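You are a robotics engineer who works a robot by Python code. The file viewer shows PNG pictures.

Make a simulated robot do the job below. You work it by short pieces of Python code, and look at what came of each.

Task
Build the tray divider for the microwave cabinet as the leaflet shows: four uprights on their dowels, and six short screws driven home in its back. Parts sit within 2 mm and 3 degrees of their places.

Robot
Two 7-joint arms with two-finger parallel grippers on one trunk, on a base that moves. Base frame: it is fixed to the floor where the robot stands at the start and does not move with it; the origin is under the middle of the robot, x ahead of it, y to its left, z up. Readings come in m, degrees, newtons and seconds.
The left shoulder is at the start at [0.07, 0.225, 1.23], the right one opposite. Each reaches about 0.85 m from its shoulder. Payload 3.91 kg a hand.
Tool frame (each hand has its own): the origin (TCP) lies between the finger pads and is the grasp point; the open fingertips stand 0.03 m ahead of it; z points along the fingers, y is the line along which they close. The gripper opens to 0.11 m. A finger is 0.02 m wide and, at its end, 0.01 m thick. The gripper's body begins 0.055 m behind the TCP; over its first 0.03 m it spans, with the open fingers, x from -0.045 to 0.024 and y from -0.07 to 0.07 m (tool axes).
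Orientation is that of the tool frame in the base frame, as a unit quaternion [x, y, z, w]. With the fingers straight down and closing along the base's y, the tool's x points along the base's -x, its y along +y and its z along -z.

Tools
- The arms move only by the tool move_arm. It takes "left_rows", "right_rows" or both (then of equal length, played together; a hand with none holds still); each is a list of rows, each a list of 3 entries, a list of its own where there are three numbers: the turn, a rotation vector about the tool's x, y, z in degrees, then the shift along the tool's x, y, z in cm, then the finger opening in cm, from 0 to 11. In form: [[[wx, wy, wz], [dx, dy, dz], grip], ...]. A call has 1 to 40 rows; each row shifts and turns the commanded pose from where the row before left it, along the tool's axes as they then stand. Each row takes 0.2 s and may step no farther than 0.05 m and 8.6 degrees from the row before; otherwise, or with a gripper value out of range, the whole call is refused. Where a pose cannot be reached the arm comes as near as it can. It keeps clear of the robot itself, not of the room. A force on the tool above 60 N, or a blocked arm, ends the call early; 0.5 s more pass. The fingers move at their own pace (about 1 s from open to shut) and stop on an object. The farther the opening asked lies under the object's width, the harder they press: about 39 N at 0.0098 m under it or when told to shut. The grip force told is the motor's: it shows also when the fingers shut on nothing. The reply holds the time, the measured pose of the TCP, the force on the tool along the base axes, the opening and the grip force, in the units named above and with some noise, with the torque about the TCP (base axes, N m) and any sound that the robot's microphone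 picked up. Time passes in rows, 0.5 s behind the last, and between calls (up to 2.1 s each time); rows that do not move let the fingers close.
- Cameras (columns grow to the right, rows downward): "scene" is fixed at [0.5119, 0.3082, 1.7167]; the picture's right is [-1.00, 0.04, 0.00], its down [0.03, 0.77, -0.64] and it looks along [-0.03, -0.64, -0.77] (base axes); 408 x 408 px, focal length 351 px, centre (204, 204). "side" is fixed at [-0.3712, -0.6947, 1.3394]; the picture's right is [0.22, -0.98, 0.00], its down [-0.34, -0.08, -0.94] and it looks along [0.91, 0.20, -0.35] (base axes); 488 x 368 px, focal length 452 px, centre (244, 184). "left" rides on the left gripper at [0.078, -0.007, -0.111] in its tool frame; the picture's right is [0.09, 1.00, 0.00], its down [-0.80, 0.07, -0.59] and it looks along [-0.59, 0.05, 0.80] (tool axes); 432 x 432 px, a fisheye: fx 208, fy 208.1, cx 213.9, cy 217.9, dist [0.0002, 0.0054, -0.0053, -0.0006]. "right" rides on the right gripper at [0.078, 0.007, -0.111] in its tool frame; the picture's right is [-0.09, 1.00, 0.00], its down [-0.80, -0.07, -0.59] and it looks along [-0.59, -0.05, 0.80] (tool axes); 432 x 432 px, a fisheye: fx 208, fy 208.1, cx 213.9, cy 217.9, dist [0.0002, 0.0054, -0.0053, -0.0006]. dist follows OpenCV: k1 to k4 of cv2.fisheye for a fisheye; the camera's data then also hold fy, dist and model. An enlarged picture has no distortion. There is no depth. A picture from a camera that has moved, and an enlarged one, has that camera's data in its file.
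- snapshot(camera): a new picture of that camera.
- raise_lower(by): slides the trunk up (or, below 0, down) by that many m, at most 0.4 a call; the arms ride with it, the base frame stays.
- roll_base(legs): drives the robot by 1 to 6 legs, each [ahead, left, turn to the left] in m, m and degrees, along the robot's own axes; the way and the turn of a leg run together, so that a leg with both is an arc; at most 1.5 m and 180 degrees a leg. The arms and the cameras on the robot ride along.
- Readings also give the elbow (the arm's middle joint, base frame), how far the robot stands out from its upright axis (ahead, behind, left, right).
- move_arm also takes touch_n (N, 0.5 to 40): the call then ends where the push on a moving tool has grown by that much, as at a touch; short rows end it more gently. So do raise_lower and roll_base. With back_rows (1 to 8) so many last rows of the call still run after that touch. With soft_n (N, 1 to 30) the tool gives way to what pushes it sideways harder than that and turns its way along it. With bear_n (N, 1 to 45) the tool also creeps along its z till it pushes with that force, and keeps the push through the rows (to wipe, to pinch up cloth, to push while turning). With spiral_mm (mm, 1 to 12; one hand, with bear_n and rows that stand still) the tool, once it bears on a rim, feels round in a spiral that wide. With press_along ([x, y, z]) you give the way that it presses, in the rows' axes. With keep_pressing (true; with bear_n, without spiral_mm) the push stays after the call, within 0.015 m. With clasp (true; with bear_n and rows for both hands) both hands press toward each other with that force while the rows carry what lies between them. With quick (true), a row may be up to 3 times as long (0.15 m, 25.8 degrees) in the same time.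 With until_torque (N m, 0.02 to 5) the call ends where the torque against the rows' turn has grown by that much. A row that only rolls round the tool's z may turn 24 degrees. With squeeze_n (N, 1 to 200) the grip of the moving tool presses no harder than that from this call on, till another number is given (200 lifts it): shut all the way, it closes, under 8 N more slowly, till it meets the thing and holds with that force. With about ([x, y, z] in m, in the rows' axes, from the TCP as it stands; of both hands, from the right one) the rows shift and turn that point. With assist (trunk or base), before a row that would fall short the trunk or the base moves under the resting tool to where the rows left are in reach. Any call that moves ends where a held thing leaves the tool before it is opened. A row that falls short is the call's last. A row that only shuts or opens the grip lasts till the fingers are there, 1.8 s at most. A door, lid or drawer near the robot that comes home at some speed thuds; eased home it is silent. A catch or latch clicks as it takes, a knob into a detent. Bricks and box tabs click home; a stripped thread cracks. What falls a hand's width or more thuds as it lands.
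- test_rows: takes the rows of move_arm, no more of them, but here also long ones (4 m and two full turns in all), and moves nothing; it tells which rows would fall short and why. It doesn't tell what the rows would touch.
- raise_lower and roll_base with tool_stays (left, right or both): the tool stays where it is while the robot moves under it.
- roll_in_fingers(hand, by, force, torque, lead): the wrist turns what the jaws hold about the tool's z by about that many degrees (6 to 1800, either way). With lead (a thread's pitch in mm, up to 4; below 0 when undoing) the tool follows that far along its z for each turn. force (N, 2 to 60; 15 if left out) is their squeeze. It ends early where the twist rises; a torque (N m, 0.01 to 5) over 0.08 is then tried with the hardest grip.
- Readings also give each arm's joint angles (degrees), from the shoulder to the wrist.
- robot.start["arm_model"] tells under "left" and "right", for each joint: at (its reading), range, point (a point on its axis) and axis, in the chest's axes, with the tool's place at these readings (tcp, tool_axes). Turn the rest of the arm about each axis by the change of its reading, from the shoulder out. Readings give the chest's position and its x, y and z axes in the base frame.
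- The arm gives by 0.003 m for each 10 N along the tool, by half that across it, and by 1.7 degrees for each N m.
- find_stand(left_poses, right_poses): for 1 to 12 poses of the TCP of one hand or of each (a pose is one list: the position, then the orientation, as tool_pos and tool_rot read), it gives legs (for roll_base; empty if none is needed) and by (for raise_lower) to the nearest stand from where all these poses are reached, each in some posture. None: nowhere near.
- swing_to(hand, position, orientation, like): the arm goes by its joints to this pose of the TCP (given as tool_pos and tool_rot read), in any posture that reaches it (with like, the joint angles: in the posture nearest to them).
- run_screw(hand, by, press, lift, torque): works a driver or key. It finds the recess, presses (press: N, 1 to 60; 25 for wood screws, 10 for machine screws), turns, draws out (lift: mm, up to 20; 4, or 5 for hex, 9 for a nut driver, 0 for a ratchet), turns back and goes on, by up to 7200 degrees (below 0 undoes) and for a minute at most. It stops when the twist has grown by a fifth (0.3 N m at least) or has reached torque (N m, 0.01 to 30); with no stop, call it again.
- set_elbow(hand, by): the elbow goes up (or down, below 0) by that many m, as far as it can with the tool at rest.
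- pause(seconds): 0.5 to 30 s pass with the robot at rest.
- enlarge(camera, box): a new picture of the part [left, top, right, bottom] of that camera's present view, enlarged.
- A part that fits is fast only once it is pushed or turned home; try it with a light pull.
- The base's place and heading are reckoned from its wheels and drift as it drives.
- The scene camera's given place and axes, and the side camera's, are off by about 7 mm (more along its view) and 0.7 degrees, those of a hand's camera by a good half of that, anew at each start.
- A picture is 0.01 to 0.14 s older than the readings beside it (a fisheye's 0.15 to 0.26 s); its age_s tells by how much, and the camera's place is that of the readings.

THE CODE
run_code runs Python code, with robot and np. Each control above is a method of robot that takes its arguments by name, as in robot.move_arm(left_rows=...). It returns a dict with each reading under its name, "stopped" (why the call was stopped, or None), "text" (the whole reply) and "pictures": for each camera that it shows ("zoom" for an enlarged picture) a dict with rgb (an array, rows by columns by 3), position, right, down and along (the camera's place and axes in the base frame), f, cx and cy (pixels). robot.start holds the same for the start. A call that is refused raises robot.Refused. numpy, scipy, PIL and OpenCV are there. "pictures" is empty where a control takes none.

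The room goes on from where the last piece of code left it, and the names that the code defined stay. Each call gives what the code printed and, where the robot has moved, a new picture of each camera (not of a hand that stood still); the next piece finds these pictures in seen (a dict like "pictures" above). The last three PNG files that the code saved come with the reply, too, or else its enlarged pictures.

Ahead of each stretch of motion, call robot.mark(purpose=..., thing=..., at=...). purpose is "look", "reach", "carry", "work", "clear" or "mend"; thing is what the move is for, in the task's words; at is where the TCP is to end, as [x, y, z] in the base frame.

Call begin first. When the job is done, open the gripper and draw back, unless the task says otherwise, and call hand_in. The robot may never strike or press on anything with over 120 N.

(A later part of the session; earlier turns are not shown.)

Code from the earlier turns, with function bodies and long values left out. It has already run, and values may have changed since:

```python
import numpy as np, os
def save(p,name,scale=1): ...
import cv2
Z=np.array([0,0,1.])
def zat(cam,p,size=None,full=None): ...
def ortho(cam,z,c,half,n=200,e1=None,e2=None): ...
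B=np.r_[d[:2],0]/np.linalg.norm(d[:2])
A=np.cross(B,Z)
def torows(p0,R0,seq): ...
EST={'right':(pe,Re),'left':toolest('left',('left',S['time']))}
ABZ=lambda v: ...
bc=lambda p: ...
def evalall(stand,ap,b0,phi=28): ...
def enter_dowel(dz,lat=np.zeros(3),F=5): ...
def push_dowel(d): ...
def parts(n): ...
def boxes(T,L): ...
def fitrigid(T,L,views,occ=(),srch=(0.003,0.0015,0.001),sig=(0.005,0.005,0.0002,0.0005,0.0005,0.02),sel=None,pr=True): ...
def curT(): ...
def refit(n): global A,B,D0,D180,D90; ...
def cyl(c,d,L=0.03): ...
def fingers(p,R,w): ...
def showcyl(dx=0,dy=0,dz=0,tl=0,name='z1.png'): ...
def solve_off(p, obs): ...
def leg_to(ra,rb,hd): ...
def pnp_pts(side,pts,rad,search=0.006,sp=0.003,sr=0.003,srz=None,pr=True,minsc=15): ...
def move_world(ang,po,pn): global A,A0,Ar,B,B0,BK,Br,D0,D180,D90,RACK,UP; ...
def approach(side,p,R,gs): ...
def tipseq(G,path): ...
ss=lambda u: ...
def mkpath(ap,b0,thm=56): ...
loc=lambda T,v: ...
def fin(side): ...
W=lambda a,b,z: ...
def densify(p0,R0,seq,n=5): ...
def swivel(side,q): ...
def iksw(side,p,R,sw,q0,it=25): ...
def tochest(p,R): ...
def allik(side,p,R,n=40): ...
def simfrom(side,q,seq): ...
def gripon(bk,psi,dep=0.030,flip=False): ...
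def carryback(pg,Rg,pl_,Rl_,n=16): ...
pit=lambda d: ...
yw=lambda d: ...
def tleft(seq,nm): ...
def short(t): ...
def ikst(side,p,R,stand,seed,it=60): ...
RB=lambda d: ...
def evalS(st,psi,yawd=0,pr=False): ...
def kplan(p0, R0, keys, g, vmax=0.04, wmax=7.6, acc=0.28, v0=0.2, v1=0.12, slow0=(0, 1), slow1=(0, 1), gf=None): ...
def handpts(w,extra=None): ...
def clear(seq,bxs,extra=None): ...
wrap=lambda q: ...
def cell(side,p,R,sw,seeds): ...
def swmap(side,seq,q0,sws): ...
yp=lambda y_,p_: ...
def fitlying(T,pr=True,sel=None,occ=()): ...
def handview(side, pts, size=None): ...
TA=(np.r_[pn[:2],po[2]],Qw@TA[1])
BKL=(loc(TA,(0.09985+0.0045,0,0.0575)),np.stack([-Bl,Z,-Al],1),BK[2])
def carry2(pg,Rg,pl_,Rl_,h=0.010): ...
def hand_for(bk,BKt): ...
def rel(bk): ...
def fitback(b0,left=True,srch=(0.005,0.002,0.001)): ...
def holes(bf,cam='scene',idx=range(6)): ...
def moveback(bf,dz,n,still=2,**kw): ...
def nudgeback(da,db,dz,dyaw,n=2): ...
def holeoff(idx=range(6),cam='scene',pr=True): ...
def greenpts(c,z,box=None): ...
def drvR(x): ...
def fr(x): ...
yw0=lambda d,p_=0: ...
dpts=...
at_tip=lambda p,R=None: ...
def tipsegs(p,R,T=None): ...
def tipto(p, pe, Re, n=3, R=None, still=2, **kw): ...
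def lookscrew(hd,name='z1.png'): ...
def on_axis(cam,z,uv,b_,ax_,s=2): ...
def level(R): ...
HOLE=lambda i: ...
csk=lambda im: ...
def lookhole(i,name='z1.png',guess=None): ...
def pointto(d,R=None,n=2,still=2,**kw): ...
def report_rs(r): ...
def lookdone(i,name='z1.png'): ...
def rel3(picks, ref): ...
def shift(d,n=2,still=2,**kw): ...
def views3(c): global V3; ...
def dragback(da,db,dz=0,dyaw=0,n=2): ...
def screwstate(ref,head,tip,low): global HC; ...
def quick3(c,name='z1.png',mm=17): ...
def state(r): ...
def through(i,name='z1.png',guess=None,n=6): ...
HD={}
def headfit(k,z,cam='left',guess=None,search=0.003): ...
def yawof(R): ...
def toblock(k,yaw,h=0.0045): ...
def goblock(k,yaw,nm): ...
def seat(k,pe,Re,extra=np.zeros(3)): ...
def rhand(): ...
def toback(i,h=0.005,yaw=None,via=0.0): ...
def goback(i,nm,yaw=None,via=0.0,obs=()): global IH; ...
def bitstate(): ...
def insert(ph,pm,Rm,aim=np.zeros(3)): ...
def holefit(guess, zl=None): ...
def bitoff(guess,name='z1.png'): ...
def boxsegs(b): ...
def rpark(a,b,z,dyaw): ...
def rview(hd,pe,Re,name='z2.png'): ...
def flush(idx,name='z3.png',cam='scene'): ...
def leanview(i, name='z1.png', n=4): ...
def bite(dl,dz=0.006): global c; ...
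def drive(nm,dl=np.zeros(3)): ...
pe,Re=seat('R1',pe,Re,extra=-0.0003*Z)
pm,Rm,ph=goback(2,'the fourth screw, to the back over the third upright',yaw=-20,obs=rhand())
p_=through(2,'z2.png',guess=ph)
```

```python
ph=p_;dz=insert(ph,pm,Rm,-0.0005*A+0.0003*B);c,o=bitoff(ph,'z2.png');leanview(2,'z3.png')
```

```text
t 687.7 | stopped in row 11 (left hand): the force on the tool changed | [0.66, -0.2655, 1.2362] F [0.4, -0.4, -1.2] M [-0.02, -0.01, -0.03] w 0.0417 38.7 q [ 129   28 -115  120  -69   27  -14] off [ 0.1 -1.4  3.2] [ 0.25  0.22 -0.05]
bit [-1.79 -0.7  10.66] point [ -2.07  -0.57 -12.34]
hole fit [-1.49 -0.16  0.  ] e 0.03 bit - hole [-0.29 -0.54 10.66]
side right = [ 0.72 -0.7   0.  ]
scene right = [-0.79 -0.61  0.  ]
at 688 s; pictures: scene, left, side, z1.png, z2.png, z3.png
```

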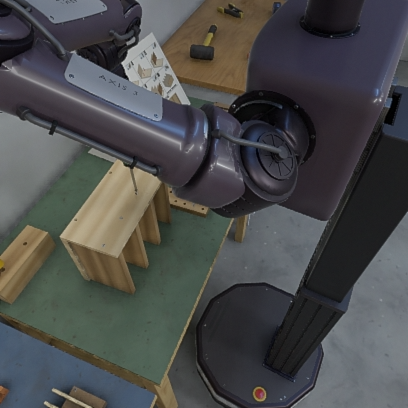

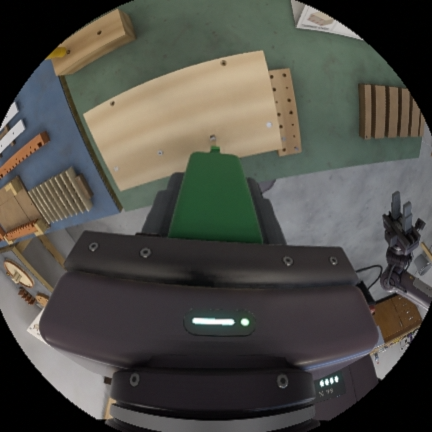

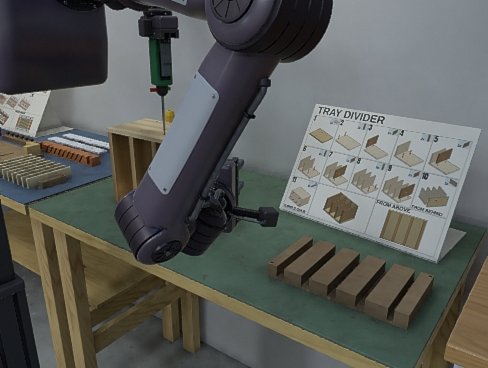

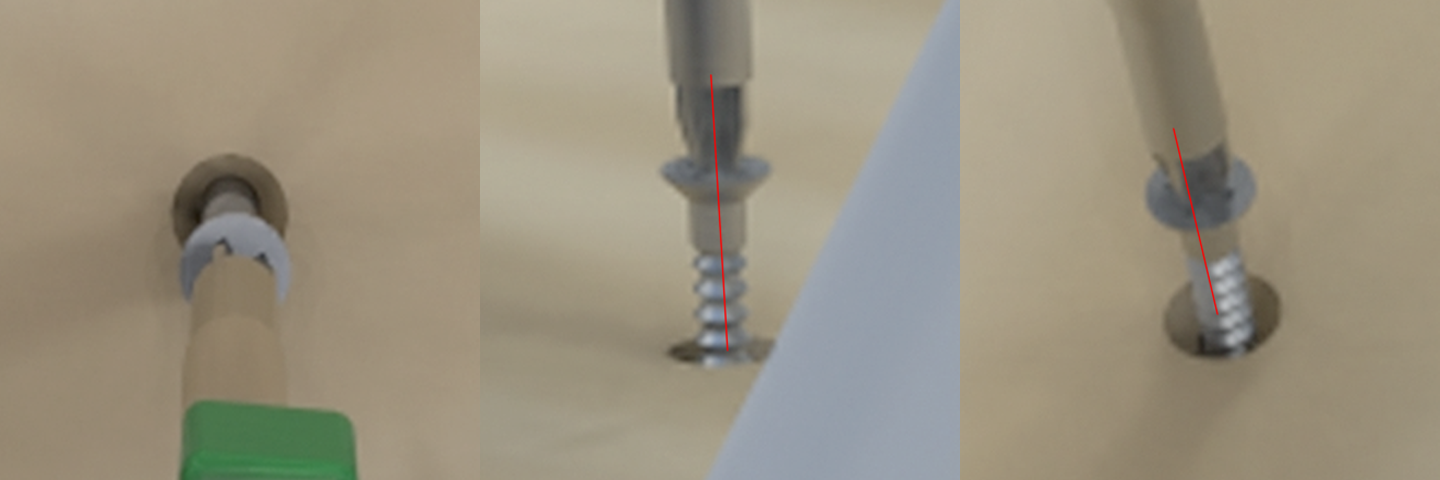

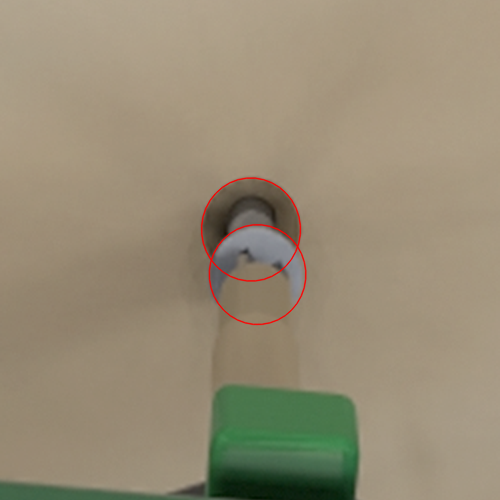

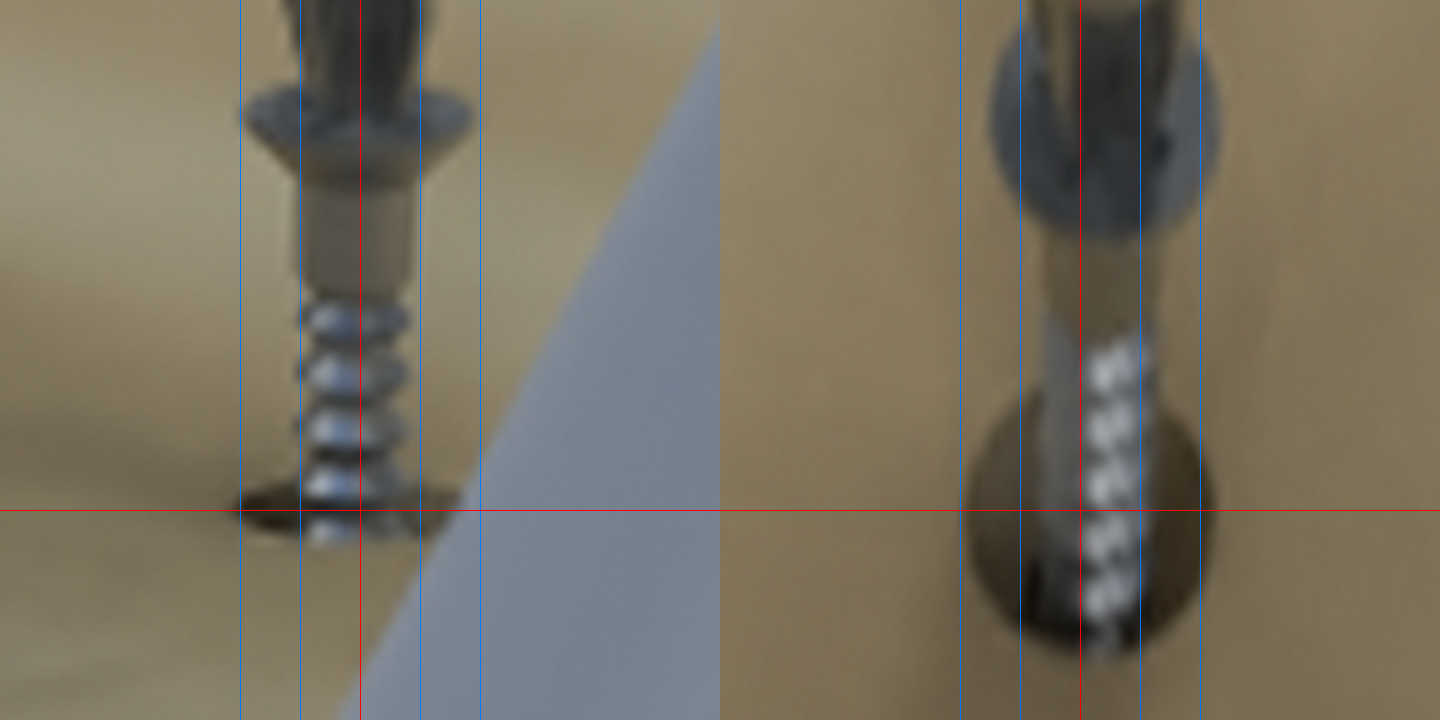

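```python
robot.mark(purpose='work',thing='the fourth screw, started in its pilot',at=(EST['left'][0]-0.006*Z).tolist())
def start(dl):
    z0=bitstate()[2][2]*1000;r,b=bite(dl);ok=r['left_moment'][2]>0.05
    print('bitten',ok,'advance',z0-b[2]);return ok,r
ok,r=start(0.0008*B+0.0002*A)
if not ok:
    r=shift(0.0045*Z,n=2,still=2);state(r);leanview(2)
else:
    Fl=np.array([-r['left_moment'][1],r['left_moment'][0],0])/0.167
    print('side push',ABZ(Fl/1000))
    r=shift(0.0098*Z+np.clip(Fl,-1,1)*0.0007,n=4,still=2);state(r);leanview(2)
```

```text
t 689.6 |  | [0.6605, -0.2645, 1.2331] F [-0.5, 0.8, 7.9] M [0.14, -0.07, 0.0] w 0.0417 38.7 q [ 129   28 -115  120  -69   27  -14] off [ 0.1 -1.   2.7] [0.16 0.01 0.17]
bit [-1.76 -0.19  7.31] [0.33, 0.7, 8.49] [-0.5, 0.8, 7.9] [0.14, -0.07, 0.0]
bitten False advance 3.3472377839961878
t 690.8 |  | [0.6592, -0.2631, 1.2336] F [0.9, 0.4, -2.4] M [0.06, -0.21, 0.06] w 0.0417 38.9 q [ 129   29 -115  121  -69   27  -14] off [-1.2  0.4 -1.3] [ 0.04 -0.31  0.31]
mean F [0.59, 0.16, -1.42] M [0.06, -0.21, 0.06] bit [-2.12  0.34  8.06] cmd [-2.09  0.28  9.15]
side right = [ 0.72 -0.7   0.  ]
scene right = [-0.79 -0.61  0.  ]
at 691 s; pictures: scene, side, z1.png
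```

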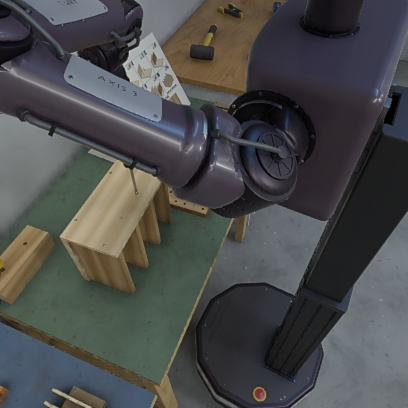

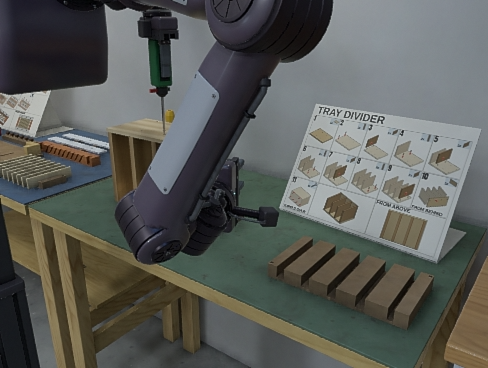

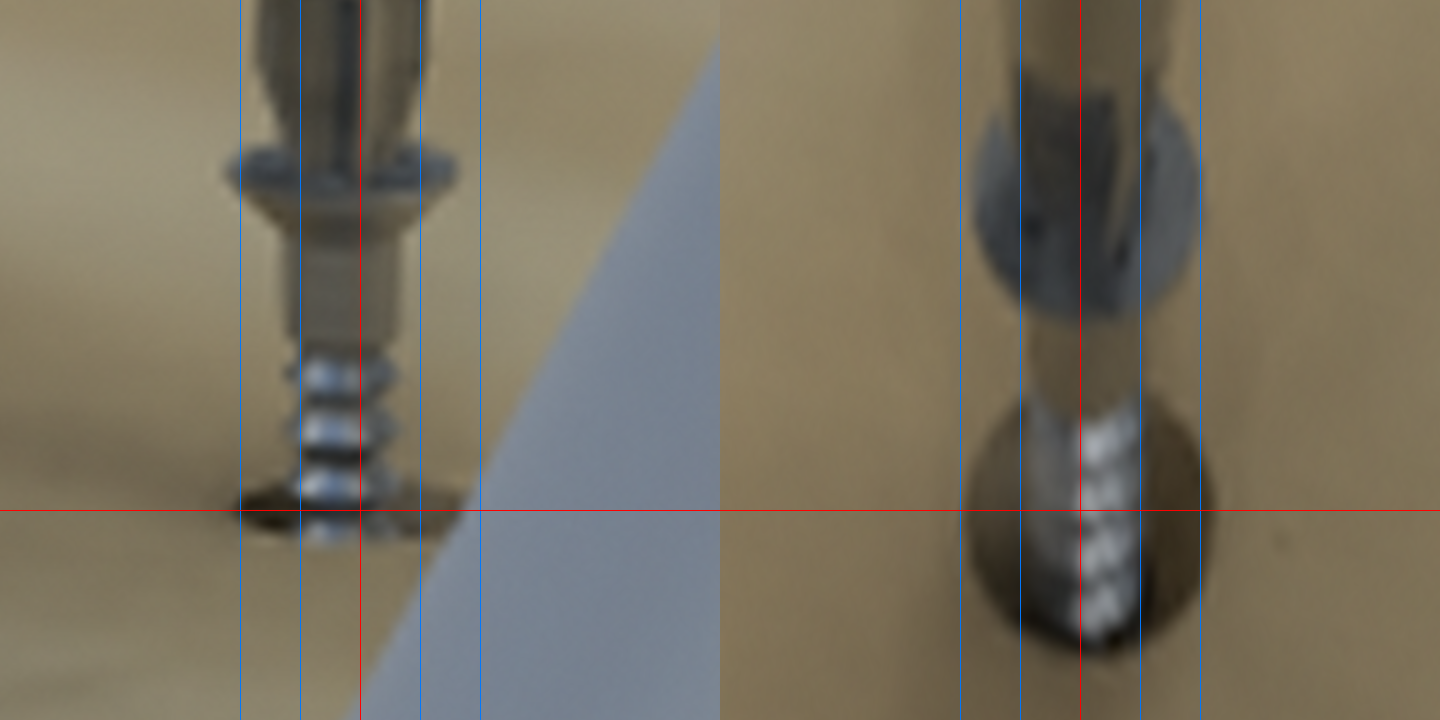

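```python
drive('the fourth screw',0.0008*A+0.0006*B+0.0005*Z)
```

```text
t 691.9 |  | [0.6596, -0.2639, 1.2393] F [-0.2, 0.4, -3.1] M [-0.03, 0.02, 0.0] w 0.0417 38.9 q [ 130   29 -114  120  -69   28  -14] off [-1.7 -0.7 -1.7] [-0.11  0.24  0.17]
mean F None M [-0.03, 0.02, 0.0] bit [-2.76 -1.08 13.77] cmd [-1.29  0.88 15.25]
t 719.7 the driver has come to a stand: the screw is home, or wants a harder push F [1.5, -1.8, -3.7] M [-0.21, -0.22, 0.02] w 0.0417 q [ 127   30 -114  121  -69   24  -12] right F [0.2, 0.8, 0.3]
   > turned: 0.0
   > stopped: the driver has come to a stand: the screw is home, or wants a harder push
bit [-1.15 -0.17 -0.13] yaw -18.08397734574431
at 720 s; pictures: scene, left, side, z1.png, z2.png
```

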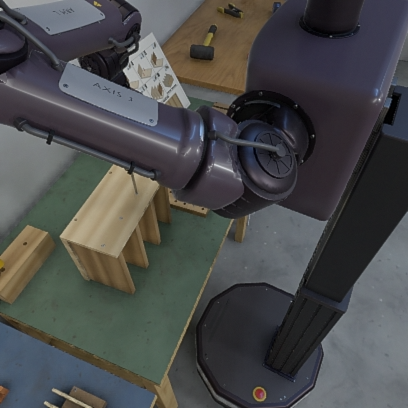

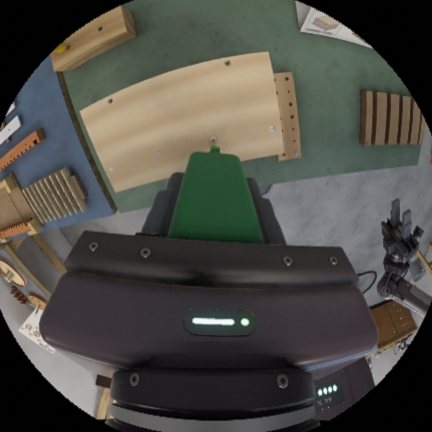

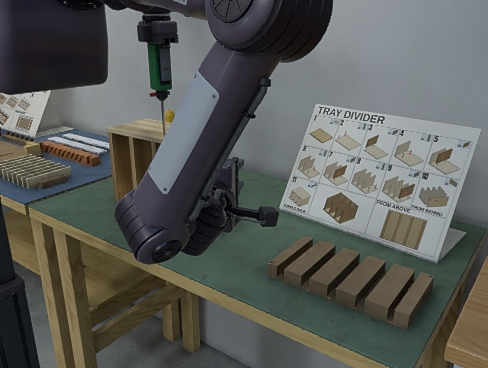

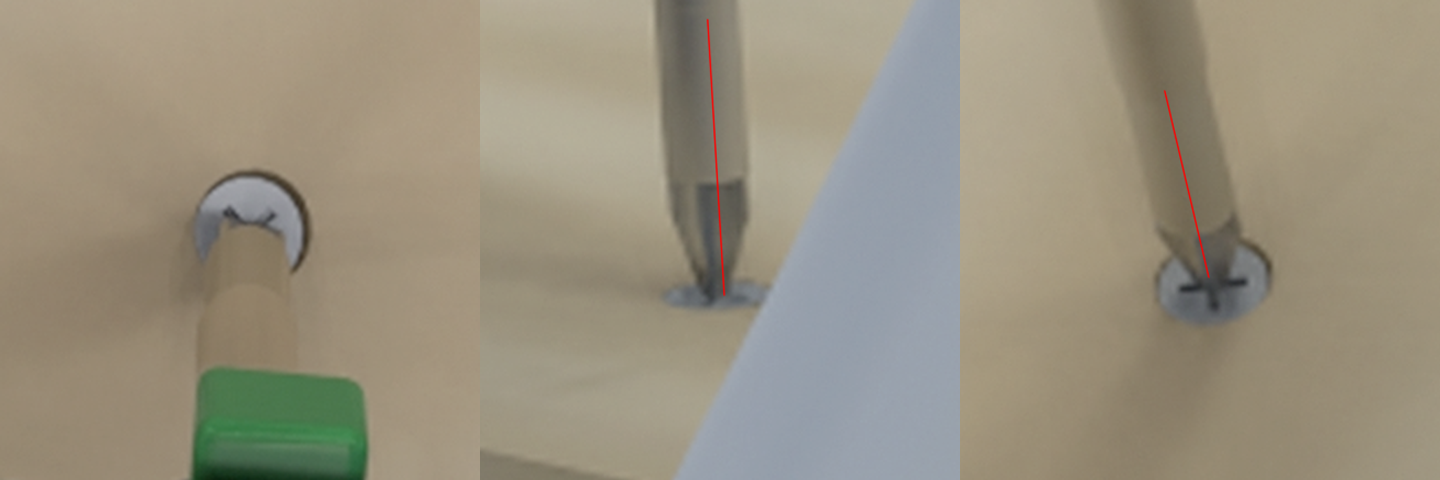

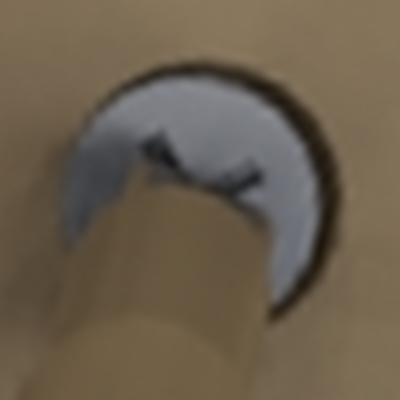

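```python
for k,yw in(('L1',-46),('R0',-46),('L1',44)):
    sl,tg=toblock(k,yw);sq=[(p,R,4.2) for p,R,g in sl]
    print(k,yw,clear(sq,rhand(),dpts).min(),clear(sq,boxes(TA,parts(4))+[BKL],dpts),short(robot.test_rows(left_rows=torows(*EST['left'],sl))))
```

```text
L1 -46 140 [ 7 17 23 23 22 27 52 69 74 61 47 35 34 33 33 33 33 33] ok
R0 -46 102 [  7  17  23  23  23  33  59  90 111 117 101  87  79  77  77  72  66  66  66] ok
L1 44 163 [ 7 17 23 23 22 30 53 62 69 73 64 48 44 43 44 47 48 48 48] ok
at 720 s; pictures: scene, side
```

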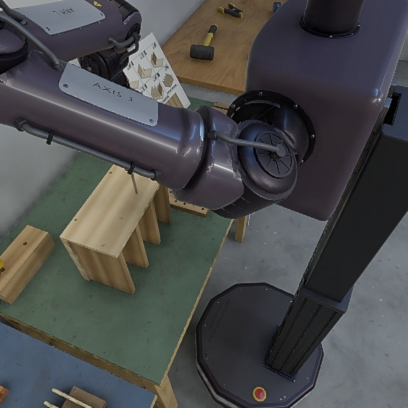

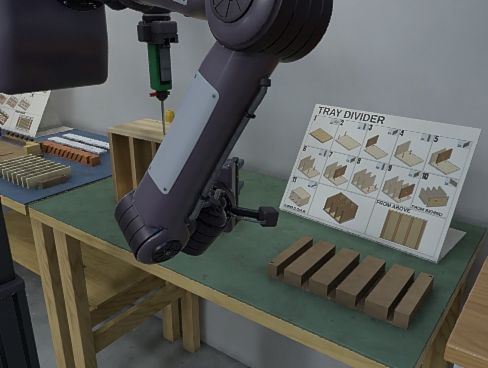

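```python
pe,Re=goblock('L1',-47,'the fifth screw, in the block');rview(HD['L1'],pe,Re)
```

```text
18 [ 7 17 23 23 22 28 52 69 74 61 47 35 34 33 33 33 33 33]
every row is in reach
t 724.0 |  | [0.5214, -0.3673, 1.0509] F [0.5, 0.3, -2.6] M [0.01, -0.02, -0.03] w 0.0417 38.9 q [ 106   -9 -122  105  -52    8  -19] off [-1.1 -0.9 -0.6] [0.42 0.4  0.41]
pnp 8 turn [ 0.03 -0.19  0.01] shift [ 0.72  0.4  -0.25] res 0.13
tip - head [-0.16  0.23  3.38]
at 725 s; pictures: scene, left, side, z1.png, z2.png
```

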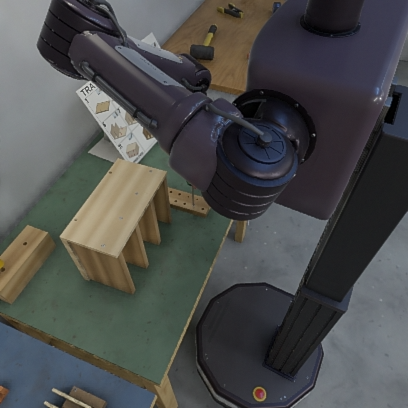

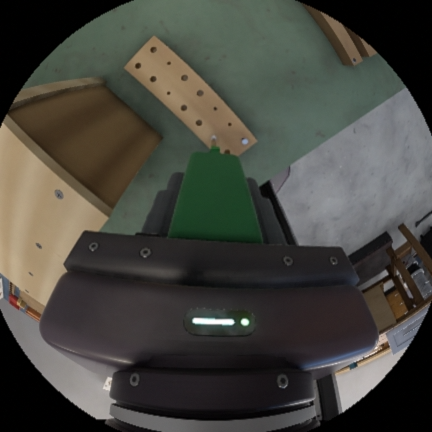

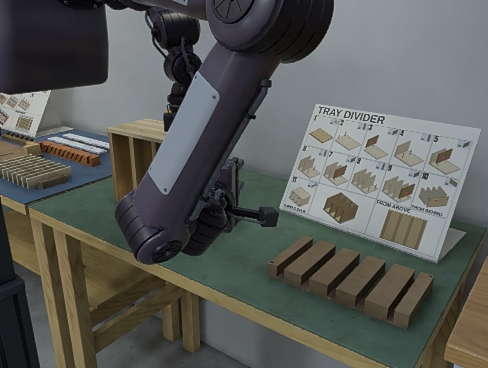

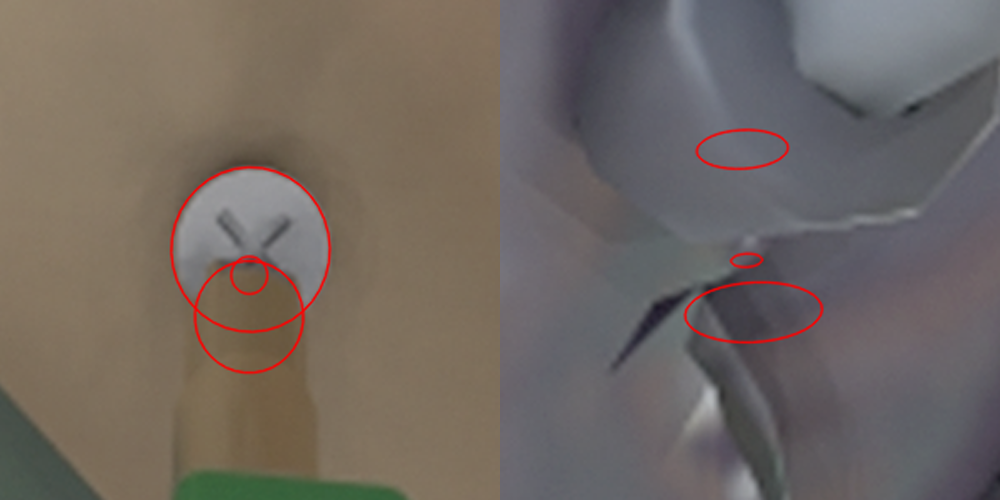

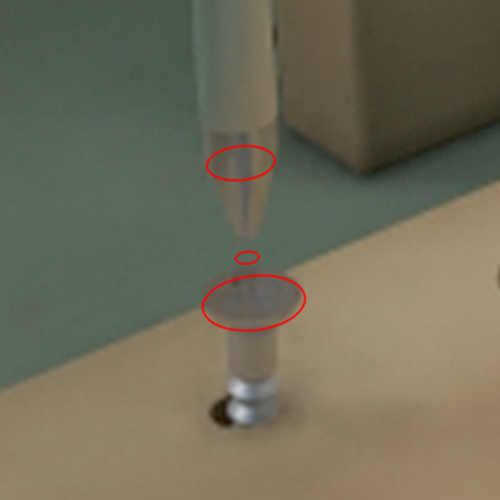

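```python
pe,Re=seat('L1',pe,Re,extra=-0.0007*Z+0.0003*B);rview(HD['L1'],pe,Re)
```

```text
t 726.3 |  | [0.5217, -0.3675, 1.0431] F [0.3, -0.8, -1.4] M [0.02, 0.03, 0.01] w 0.0417 38.6 q [ 106   -9 -123  104  -52    7  -19] off [-0.6 -0.8 -0.7] [0.18 0.33 0.27]
[-0.04, 0.48, -2.38]
pnp 8 turn [ 0.03 -0.17  0.03] shift [ 0.8  -0.63  0.99] res 0.18
tip - head [-0.39 -0.61 -2.83]
at 726 s; pictures: scene, left, side, z1.png, z2.png
```

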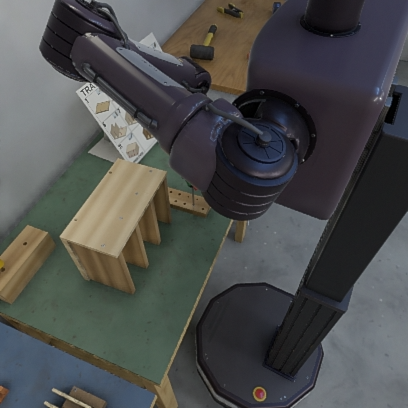

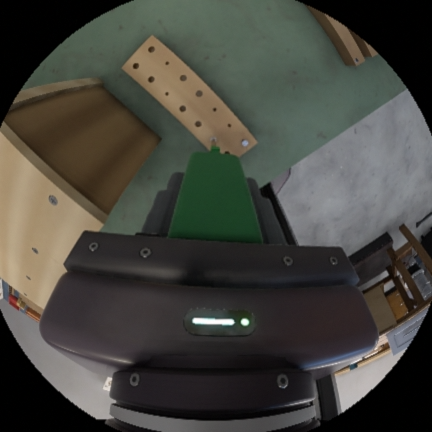

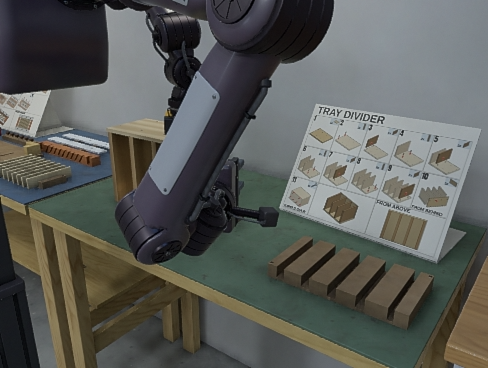

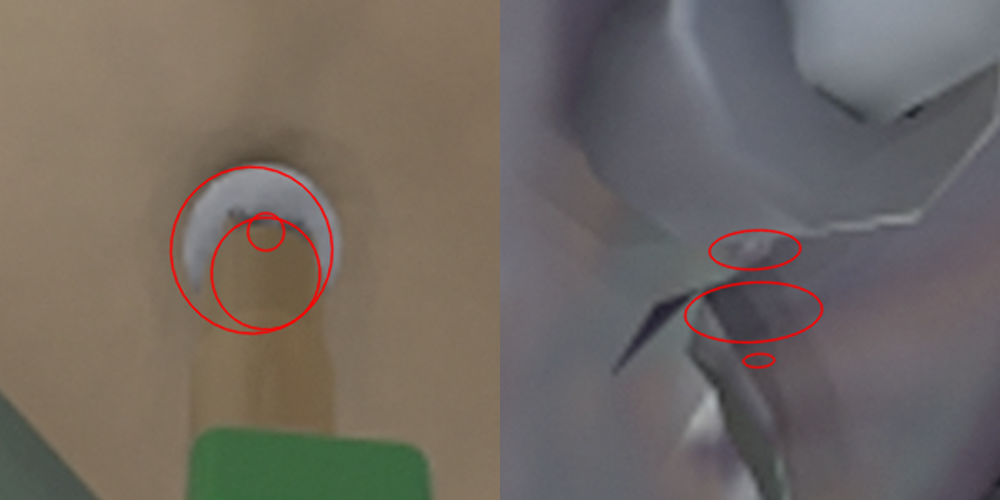

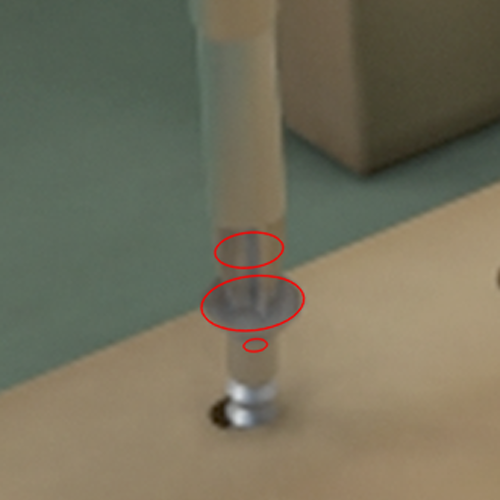

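```python
pm,Rm,ph=goback(5,'the fifth screw, to the back over the base board',yaw=-20,obs=rhand())
p_=through(5,'z2.png',guess=ph);print(ABZ(p_-ph))
def leanview(i,name='z1.png',n=4,cams=('side','scene')):
    ims=[];c0=HOLE(i)
    for cam in cams:
        acc=[zat(cam,c0+0.006*Z,size=20) if cam!='right' else handview(cam,[c0+0.006*Z],20)[0][1] for k in range(n)];z=dict(acc[0]);z['rgb']=np.mean([a['rgb'] for a in acc],0).astype(np.uint8)
        v=(c0-np.array(z['position']))*[1,1,0];v/=np.linalg.norm(v);e=np.cross(v,Z)
        im=ortho(cam,z,c0+0.005*Z,0.012,720,e,-Z);im=np.ascontiguousarray(im).astype(np.uint8)
        for x in range(-4,5,2): cv2.line(im,(360+30*x,0),(360+30*x,720),(255,0,0) if x==0 else (0,120,255),1)
        cv2.line(im,(0,510),(720,510),(255,0,0),1);ims.append(im);print(cam,'right =',ABZ(e/1000))
    save(np.hstack(ims),name)
leanview(5,'z3.png',cams=('right','scene'))
```

```text
19 [33 33 33 38 52 70 72 63 46 31 27 27 26 24 20 13  7  7  7]
every row is in reach
t 730.2 |  | [0.737, -0.3399, 1.2525] F [-1.2, 0.4, -2.1] M [-0.01, 0.01, -0.05] w 0.0417 39.0 q [ 126   16 -119   94  -70   33  -29] off [ 0.9 -0.6 -1.3] [-0.24  0.34 -0.07]
right [0.1, 0.2, 0.0]
hole seen [-1.33 -1.02  0.  ] r 4.15 e 0.18 sc 15 | point - hole [ 1.52 -0.26  4.18]
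r 4.19 e 0.08
[-0.03 -0.    0.  ]
right right = [ 0.76 -0.65  0.  ]
scene right = [-0.74 -0.67  0.  ]
at 731 s; pictures: scene, left, side, z1.png, z2.png, z3.png
```

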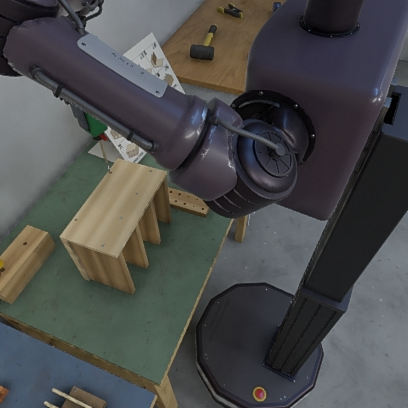

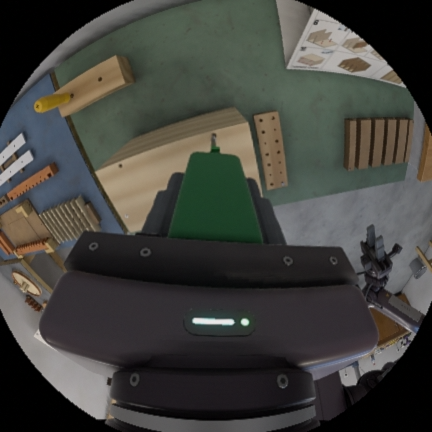

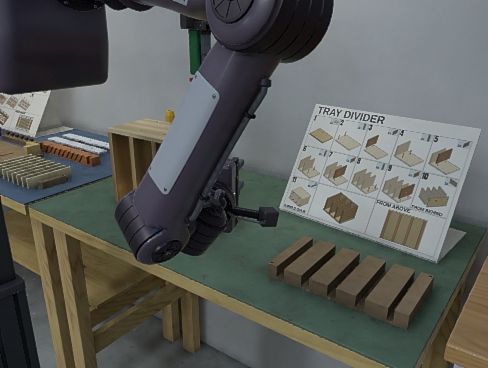

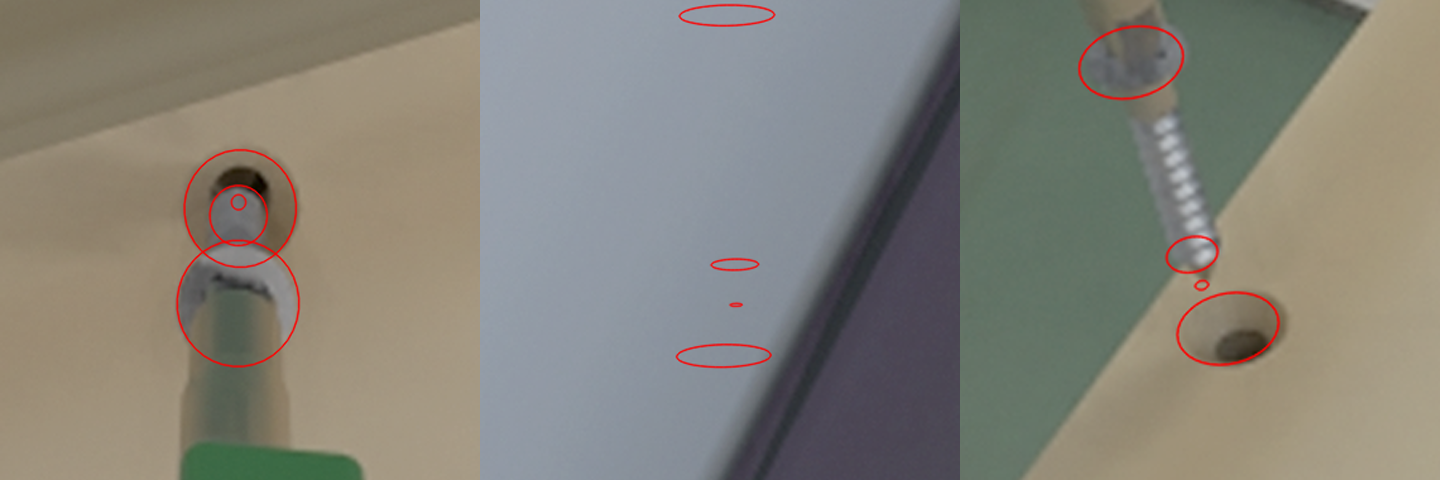

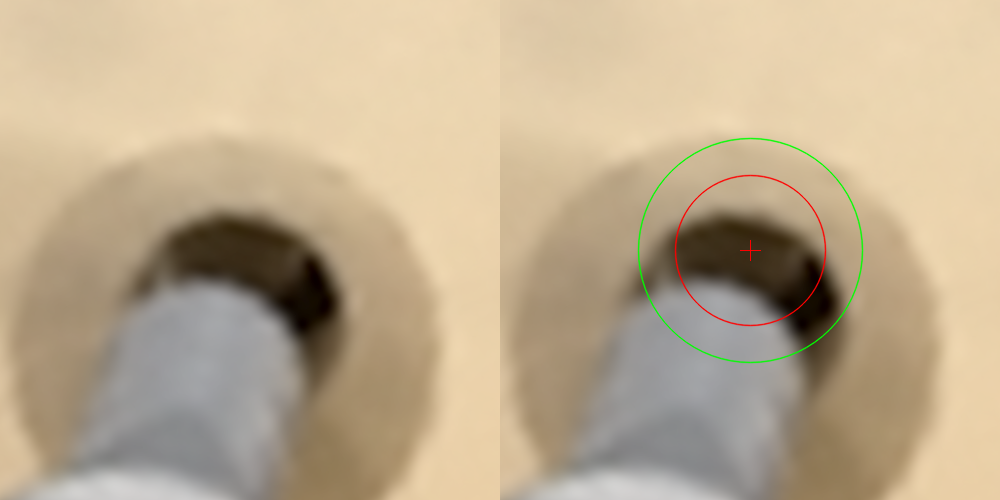

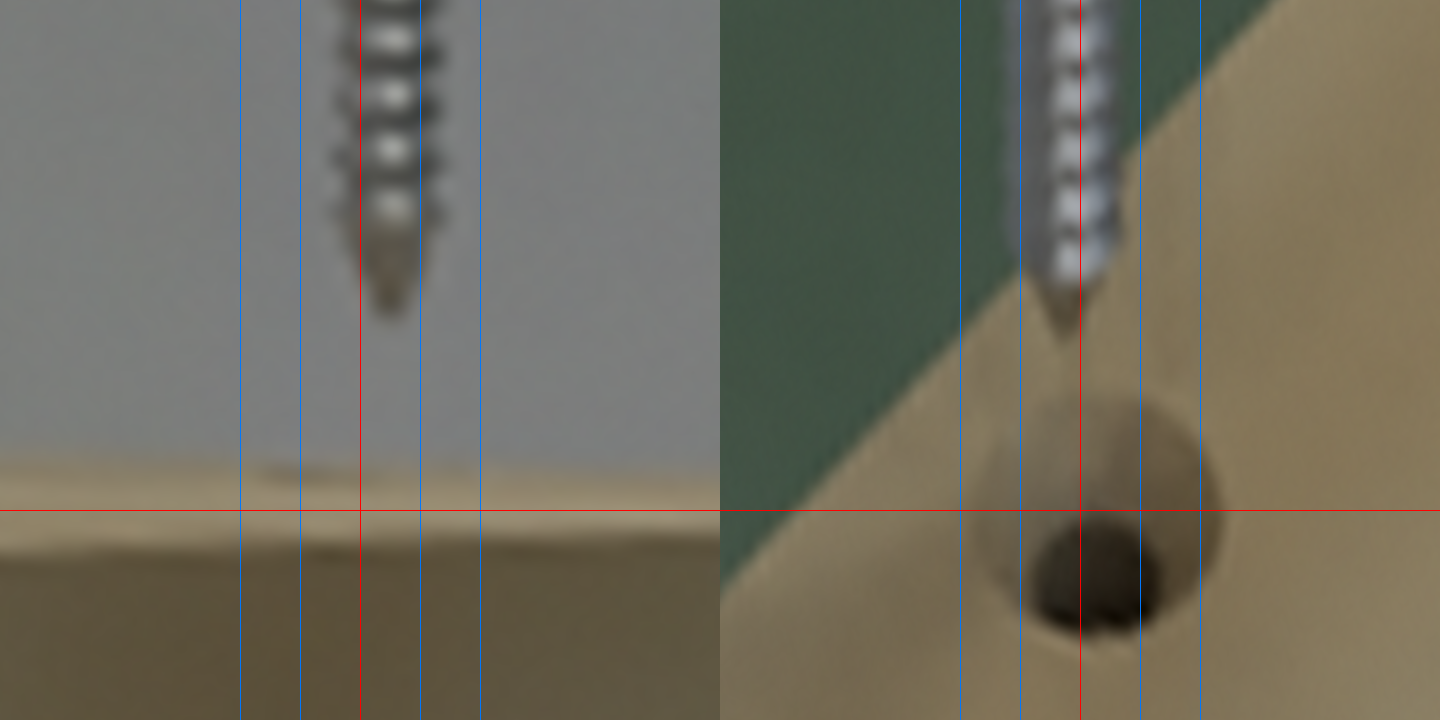

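```python
ph=p_;dz=insert(ph,pm,Rm,-0.0004*A+0.0005*B);c,o=bitoff(ph,'z2.png');leanview(5,'z3.png',cams=('right','scene'))
```

```text
t 733.4 | stopped in row 11 (left hand): the force on the tool changed | [0.7342, -0.3379, 1.2364] F [-0.1, 0.0, -4.2] M [-0.08, -0.01, 0.03] w 0.0417 39.2 q [ 124   17 -119   95  -69   31  -28] off [-0.7  0.2  2.2] [-0.26  0.26 -0.09]
bit [-2.11 -0.62 10.79] point [ -2.29  -0.77 -12.21]
hole fit [-1.39 -1.3   0.  ] e 0.03 bit - hole [-0.72  0.68 10.79]
right right = [ 0.76 -0.65  0.  ]
scene right = [-0.74 -0.67  0.  ]
at 733 s; pictures: scene, left, side, z1.png, z2.png, z3.png
```

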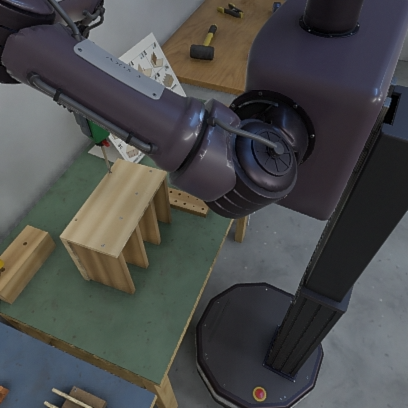

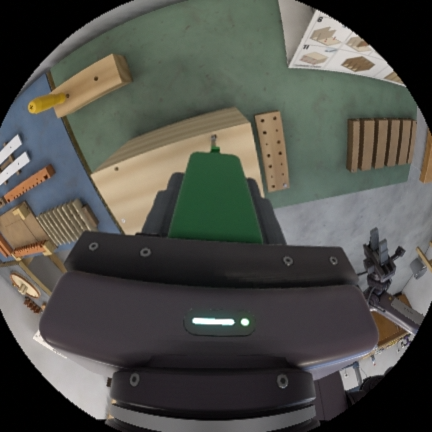

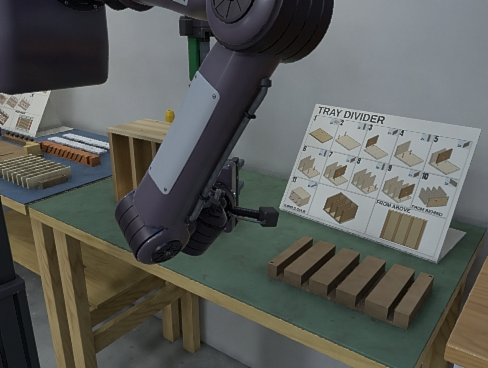

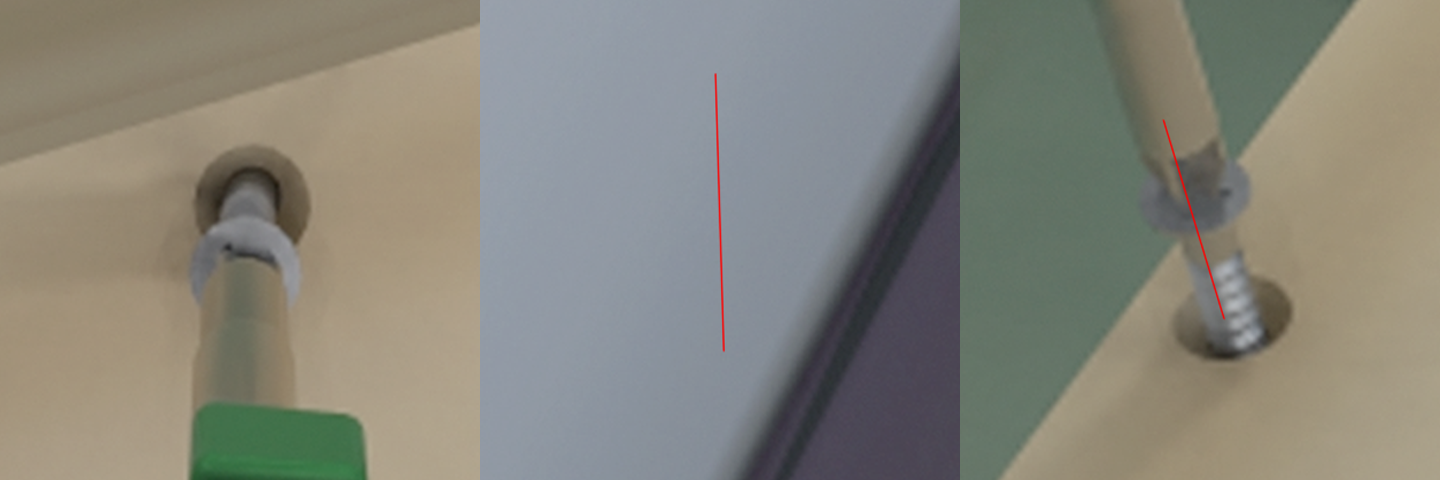

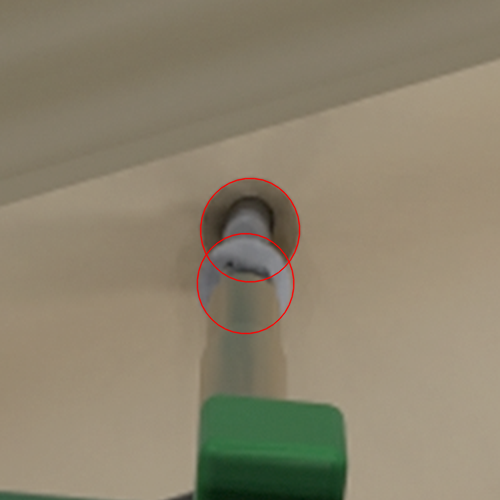

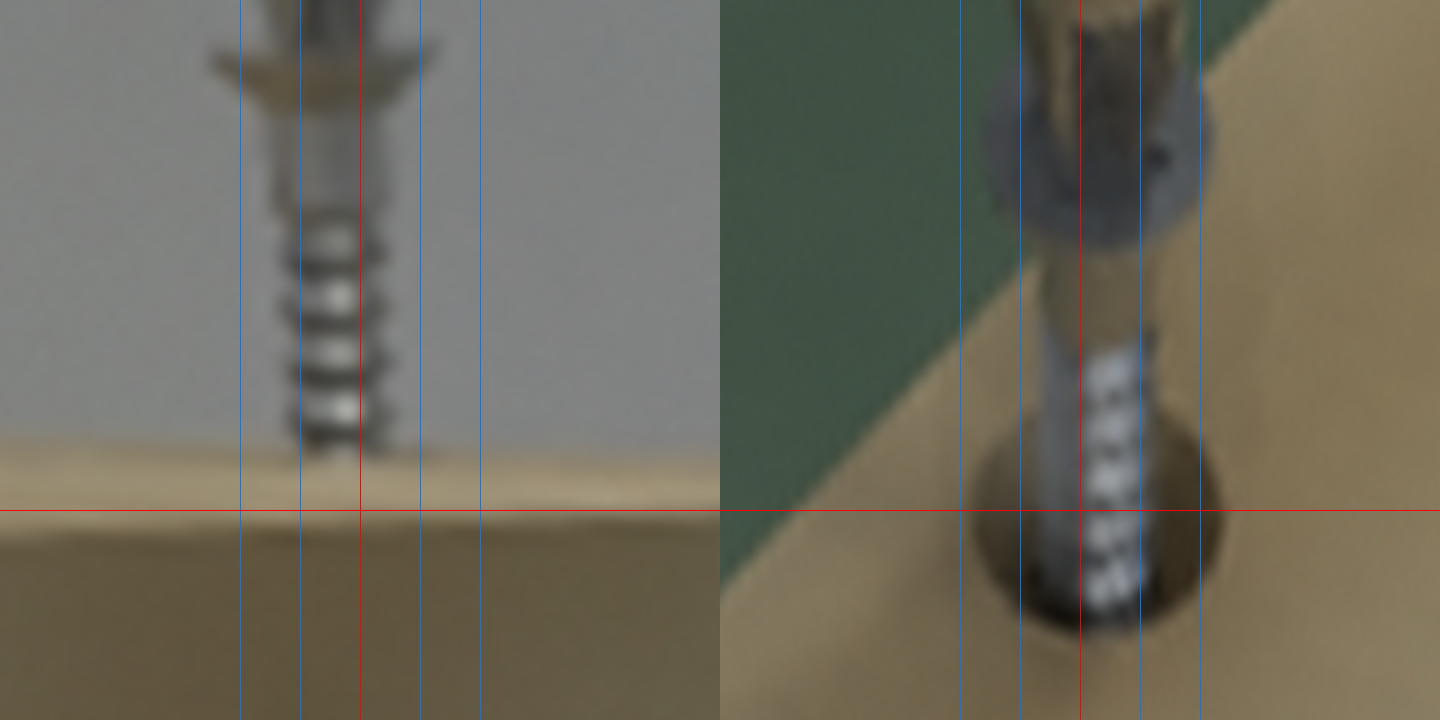

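```python
robot.mark(purpose='work',thing='the fifth screw, started in its pilot',at=(EST['left'][0]-0.006*Z).tolist())
r,b=bite(0.001*A-0.0008*B)
r=shift(0.0045*Z,n=2,still=2);state(r);leanview(5,cams=('right','scene'))
```

```text
t 735.3 |  | [0.7335, -0.3405, 1.2363] F [-0.2, 0.5, 5.9] M [0.05, 0.04, 0.12] w 0.0417 38.6 q [ 124   16 -119   94  -69   31  -28] off [-2.  -1.3  5.7] [ 0.3  -0.2   0.17]
bit [-1.85 -1.49 10.5 ] [-0.17, 0.03, 6.54] [-0.2, 0.5, 5.9] [0.05, 0.04, 0.12]
t 736.5 |  | [0.7336, -0.3402, 1.2361] F [0.2, -0.3, -4.1] M [-0.09, -0.01, -0.01] w 0.0417 38.4 q [ 124   16 -119   95  -69   31  -28] off [-1.9 -1.   1. ] [ 0.23 -0.05 -0.05]
mean F [-0.38, -0.06, -3.09] M [-0.09, -0.01, -0.01] bit [-1.85 -0.97 10.  ] cmd [-0.71 -0.5   9.28]
right right = [ 0.76 -0.65  0.  ]
scene right = [-0.74 -0.67  0.  ]
at 737 s; pictures: scene, side, z1.png
```

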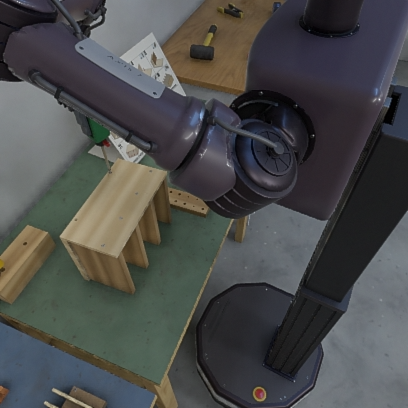

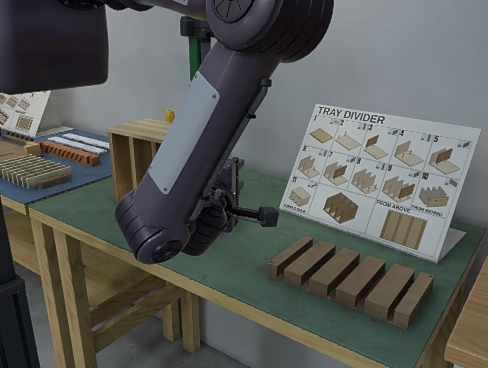

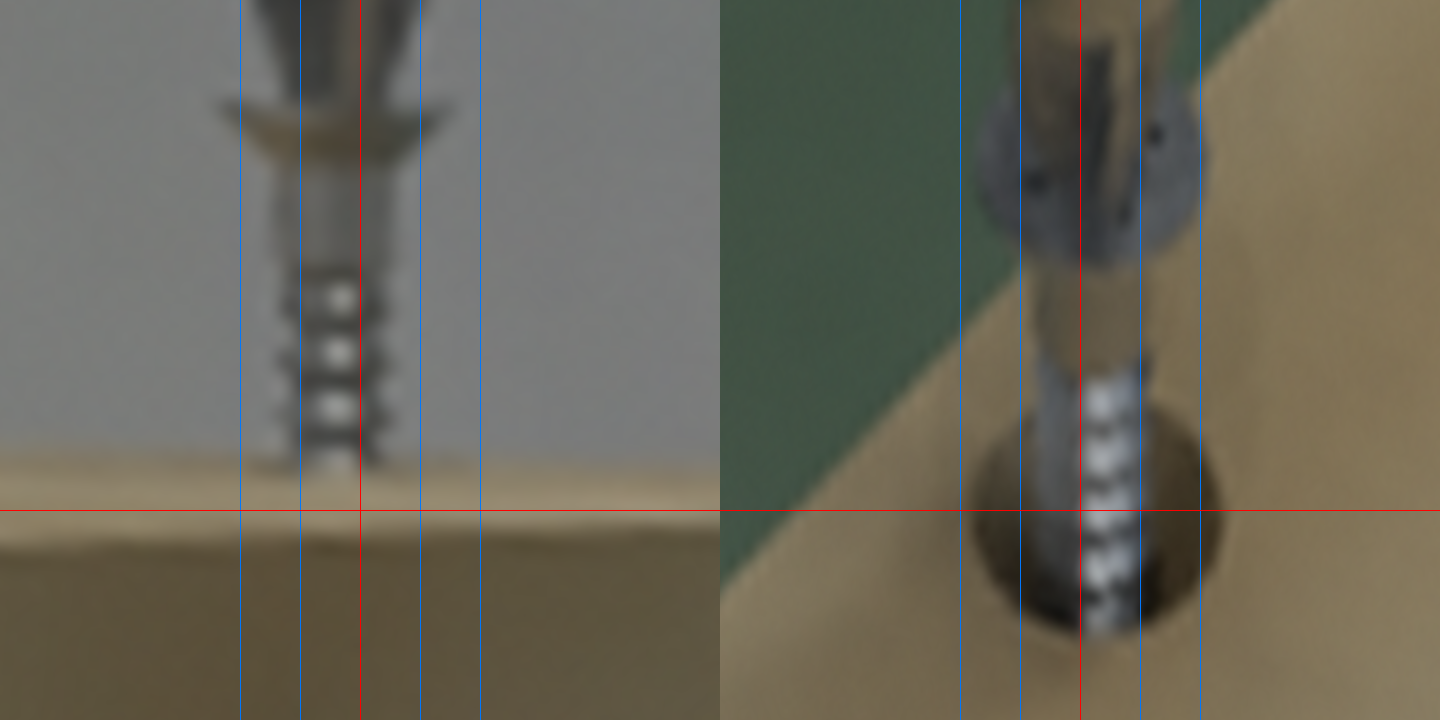

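```python
r=shift(-0.0075*Z-0.0003*B,n=4,still=4);state(r)
pm,Rm,b=bitstate();Fl=np.array([-r['left_moment'][1],r['left_moment'][0],0])/0.167;print('side push',ABZ(Fl/1000))
Fz=r['left_wrist_force'][2]+3.2
r=shift((Fz/1.75/1000)*Z,n=3,still=2);state(r);leanview(5,cams=('right','scene'))
```

```text
t 738.2 |  | [0.7345, -0.3402, 1.233] F [-0.5, 0.7, 9.7] M [0.18, 0.0, 0.13] w 0.0417 39.1 q [ 124   16 -119   94  -69   31  -28] off [-0.9 -0.7  5.4] [ 0.55 -0.18  0.31]
mean F [-0.2, 0.62, 11.24] M [0.18, 0.0, 0.13] bit [-1.1  -0.08  7.58] cmd [-0.71 -0.8   1.78]
side push [-0.42  0.99  0.  ]
t 740.3 |  | [0.7348, -0.3405, 1.2348] F [-0.5, -0.1, -3.8] M [-0.01, -0.01, -0.01] w 0.0417 38.7 q [ 124   16 -119   94  -69   31  -28] off [-0.6 -1.  -0.2] [ 0.23 -0.05  0.06]
mean F [0.33, -0.35, -3.11] M [-0.01, -0.01, -0.01] bit [-1.25 -1.05  9.17] cmd [-0.71 -0.8   9.16]
right right = [ 0.76 -0.65  0.  ]
scene right = [-0.74 -0.67  0.  ]
at 740 s; pictures: scene, side, z1.png
```

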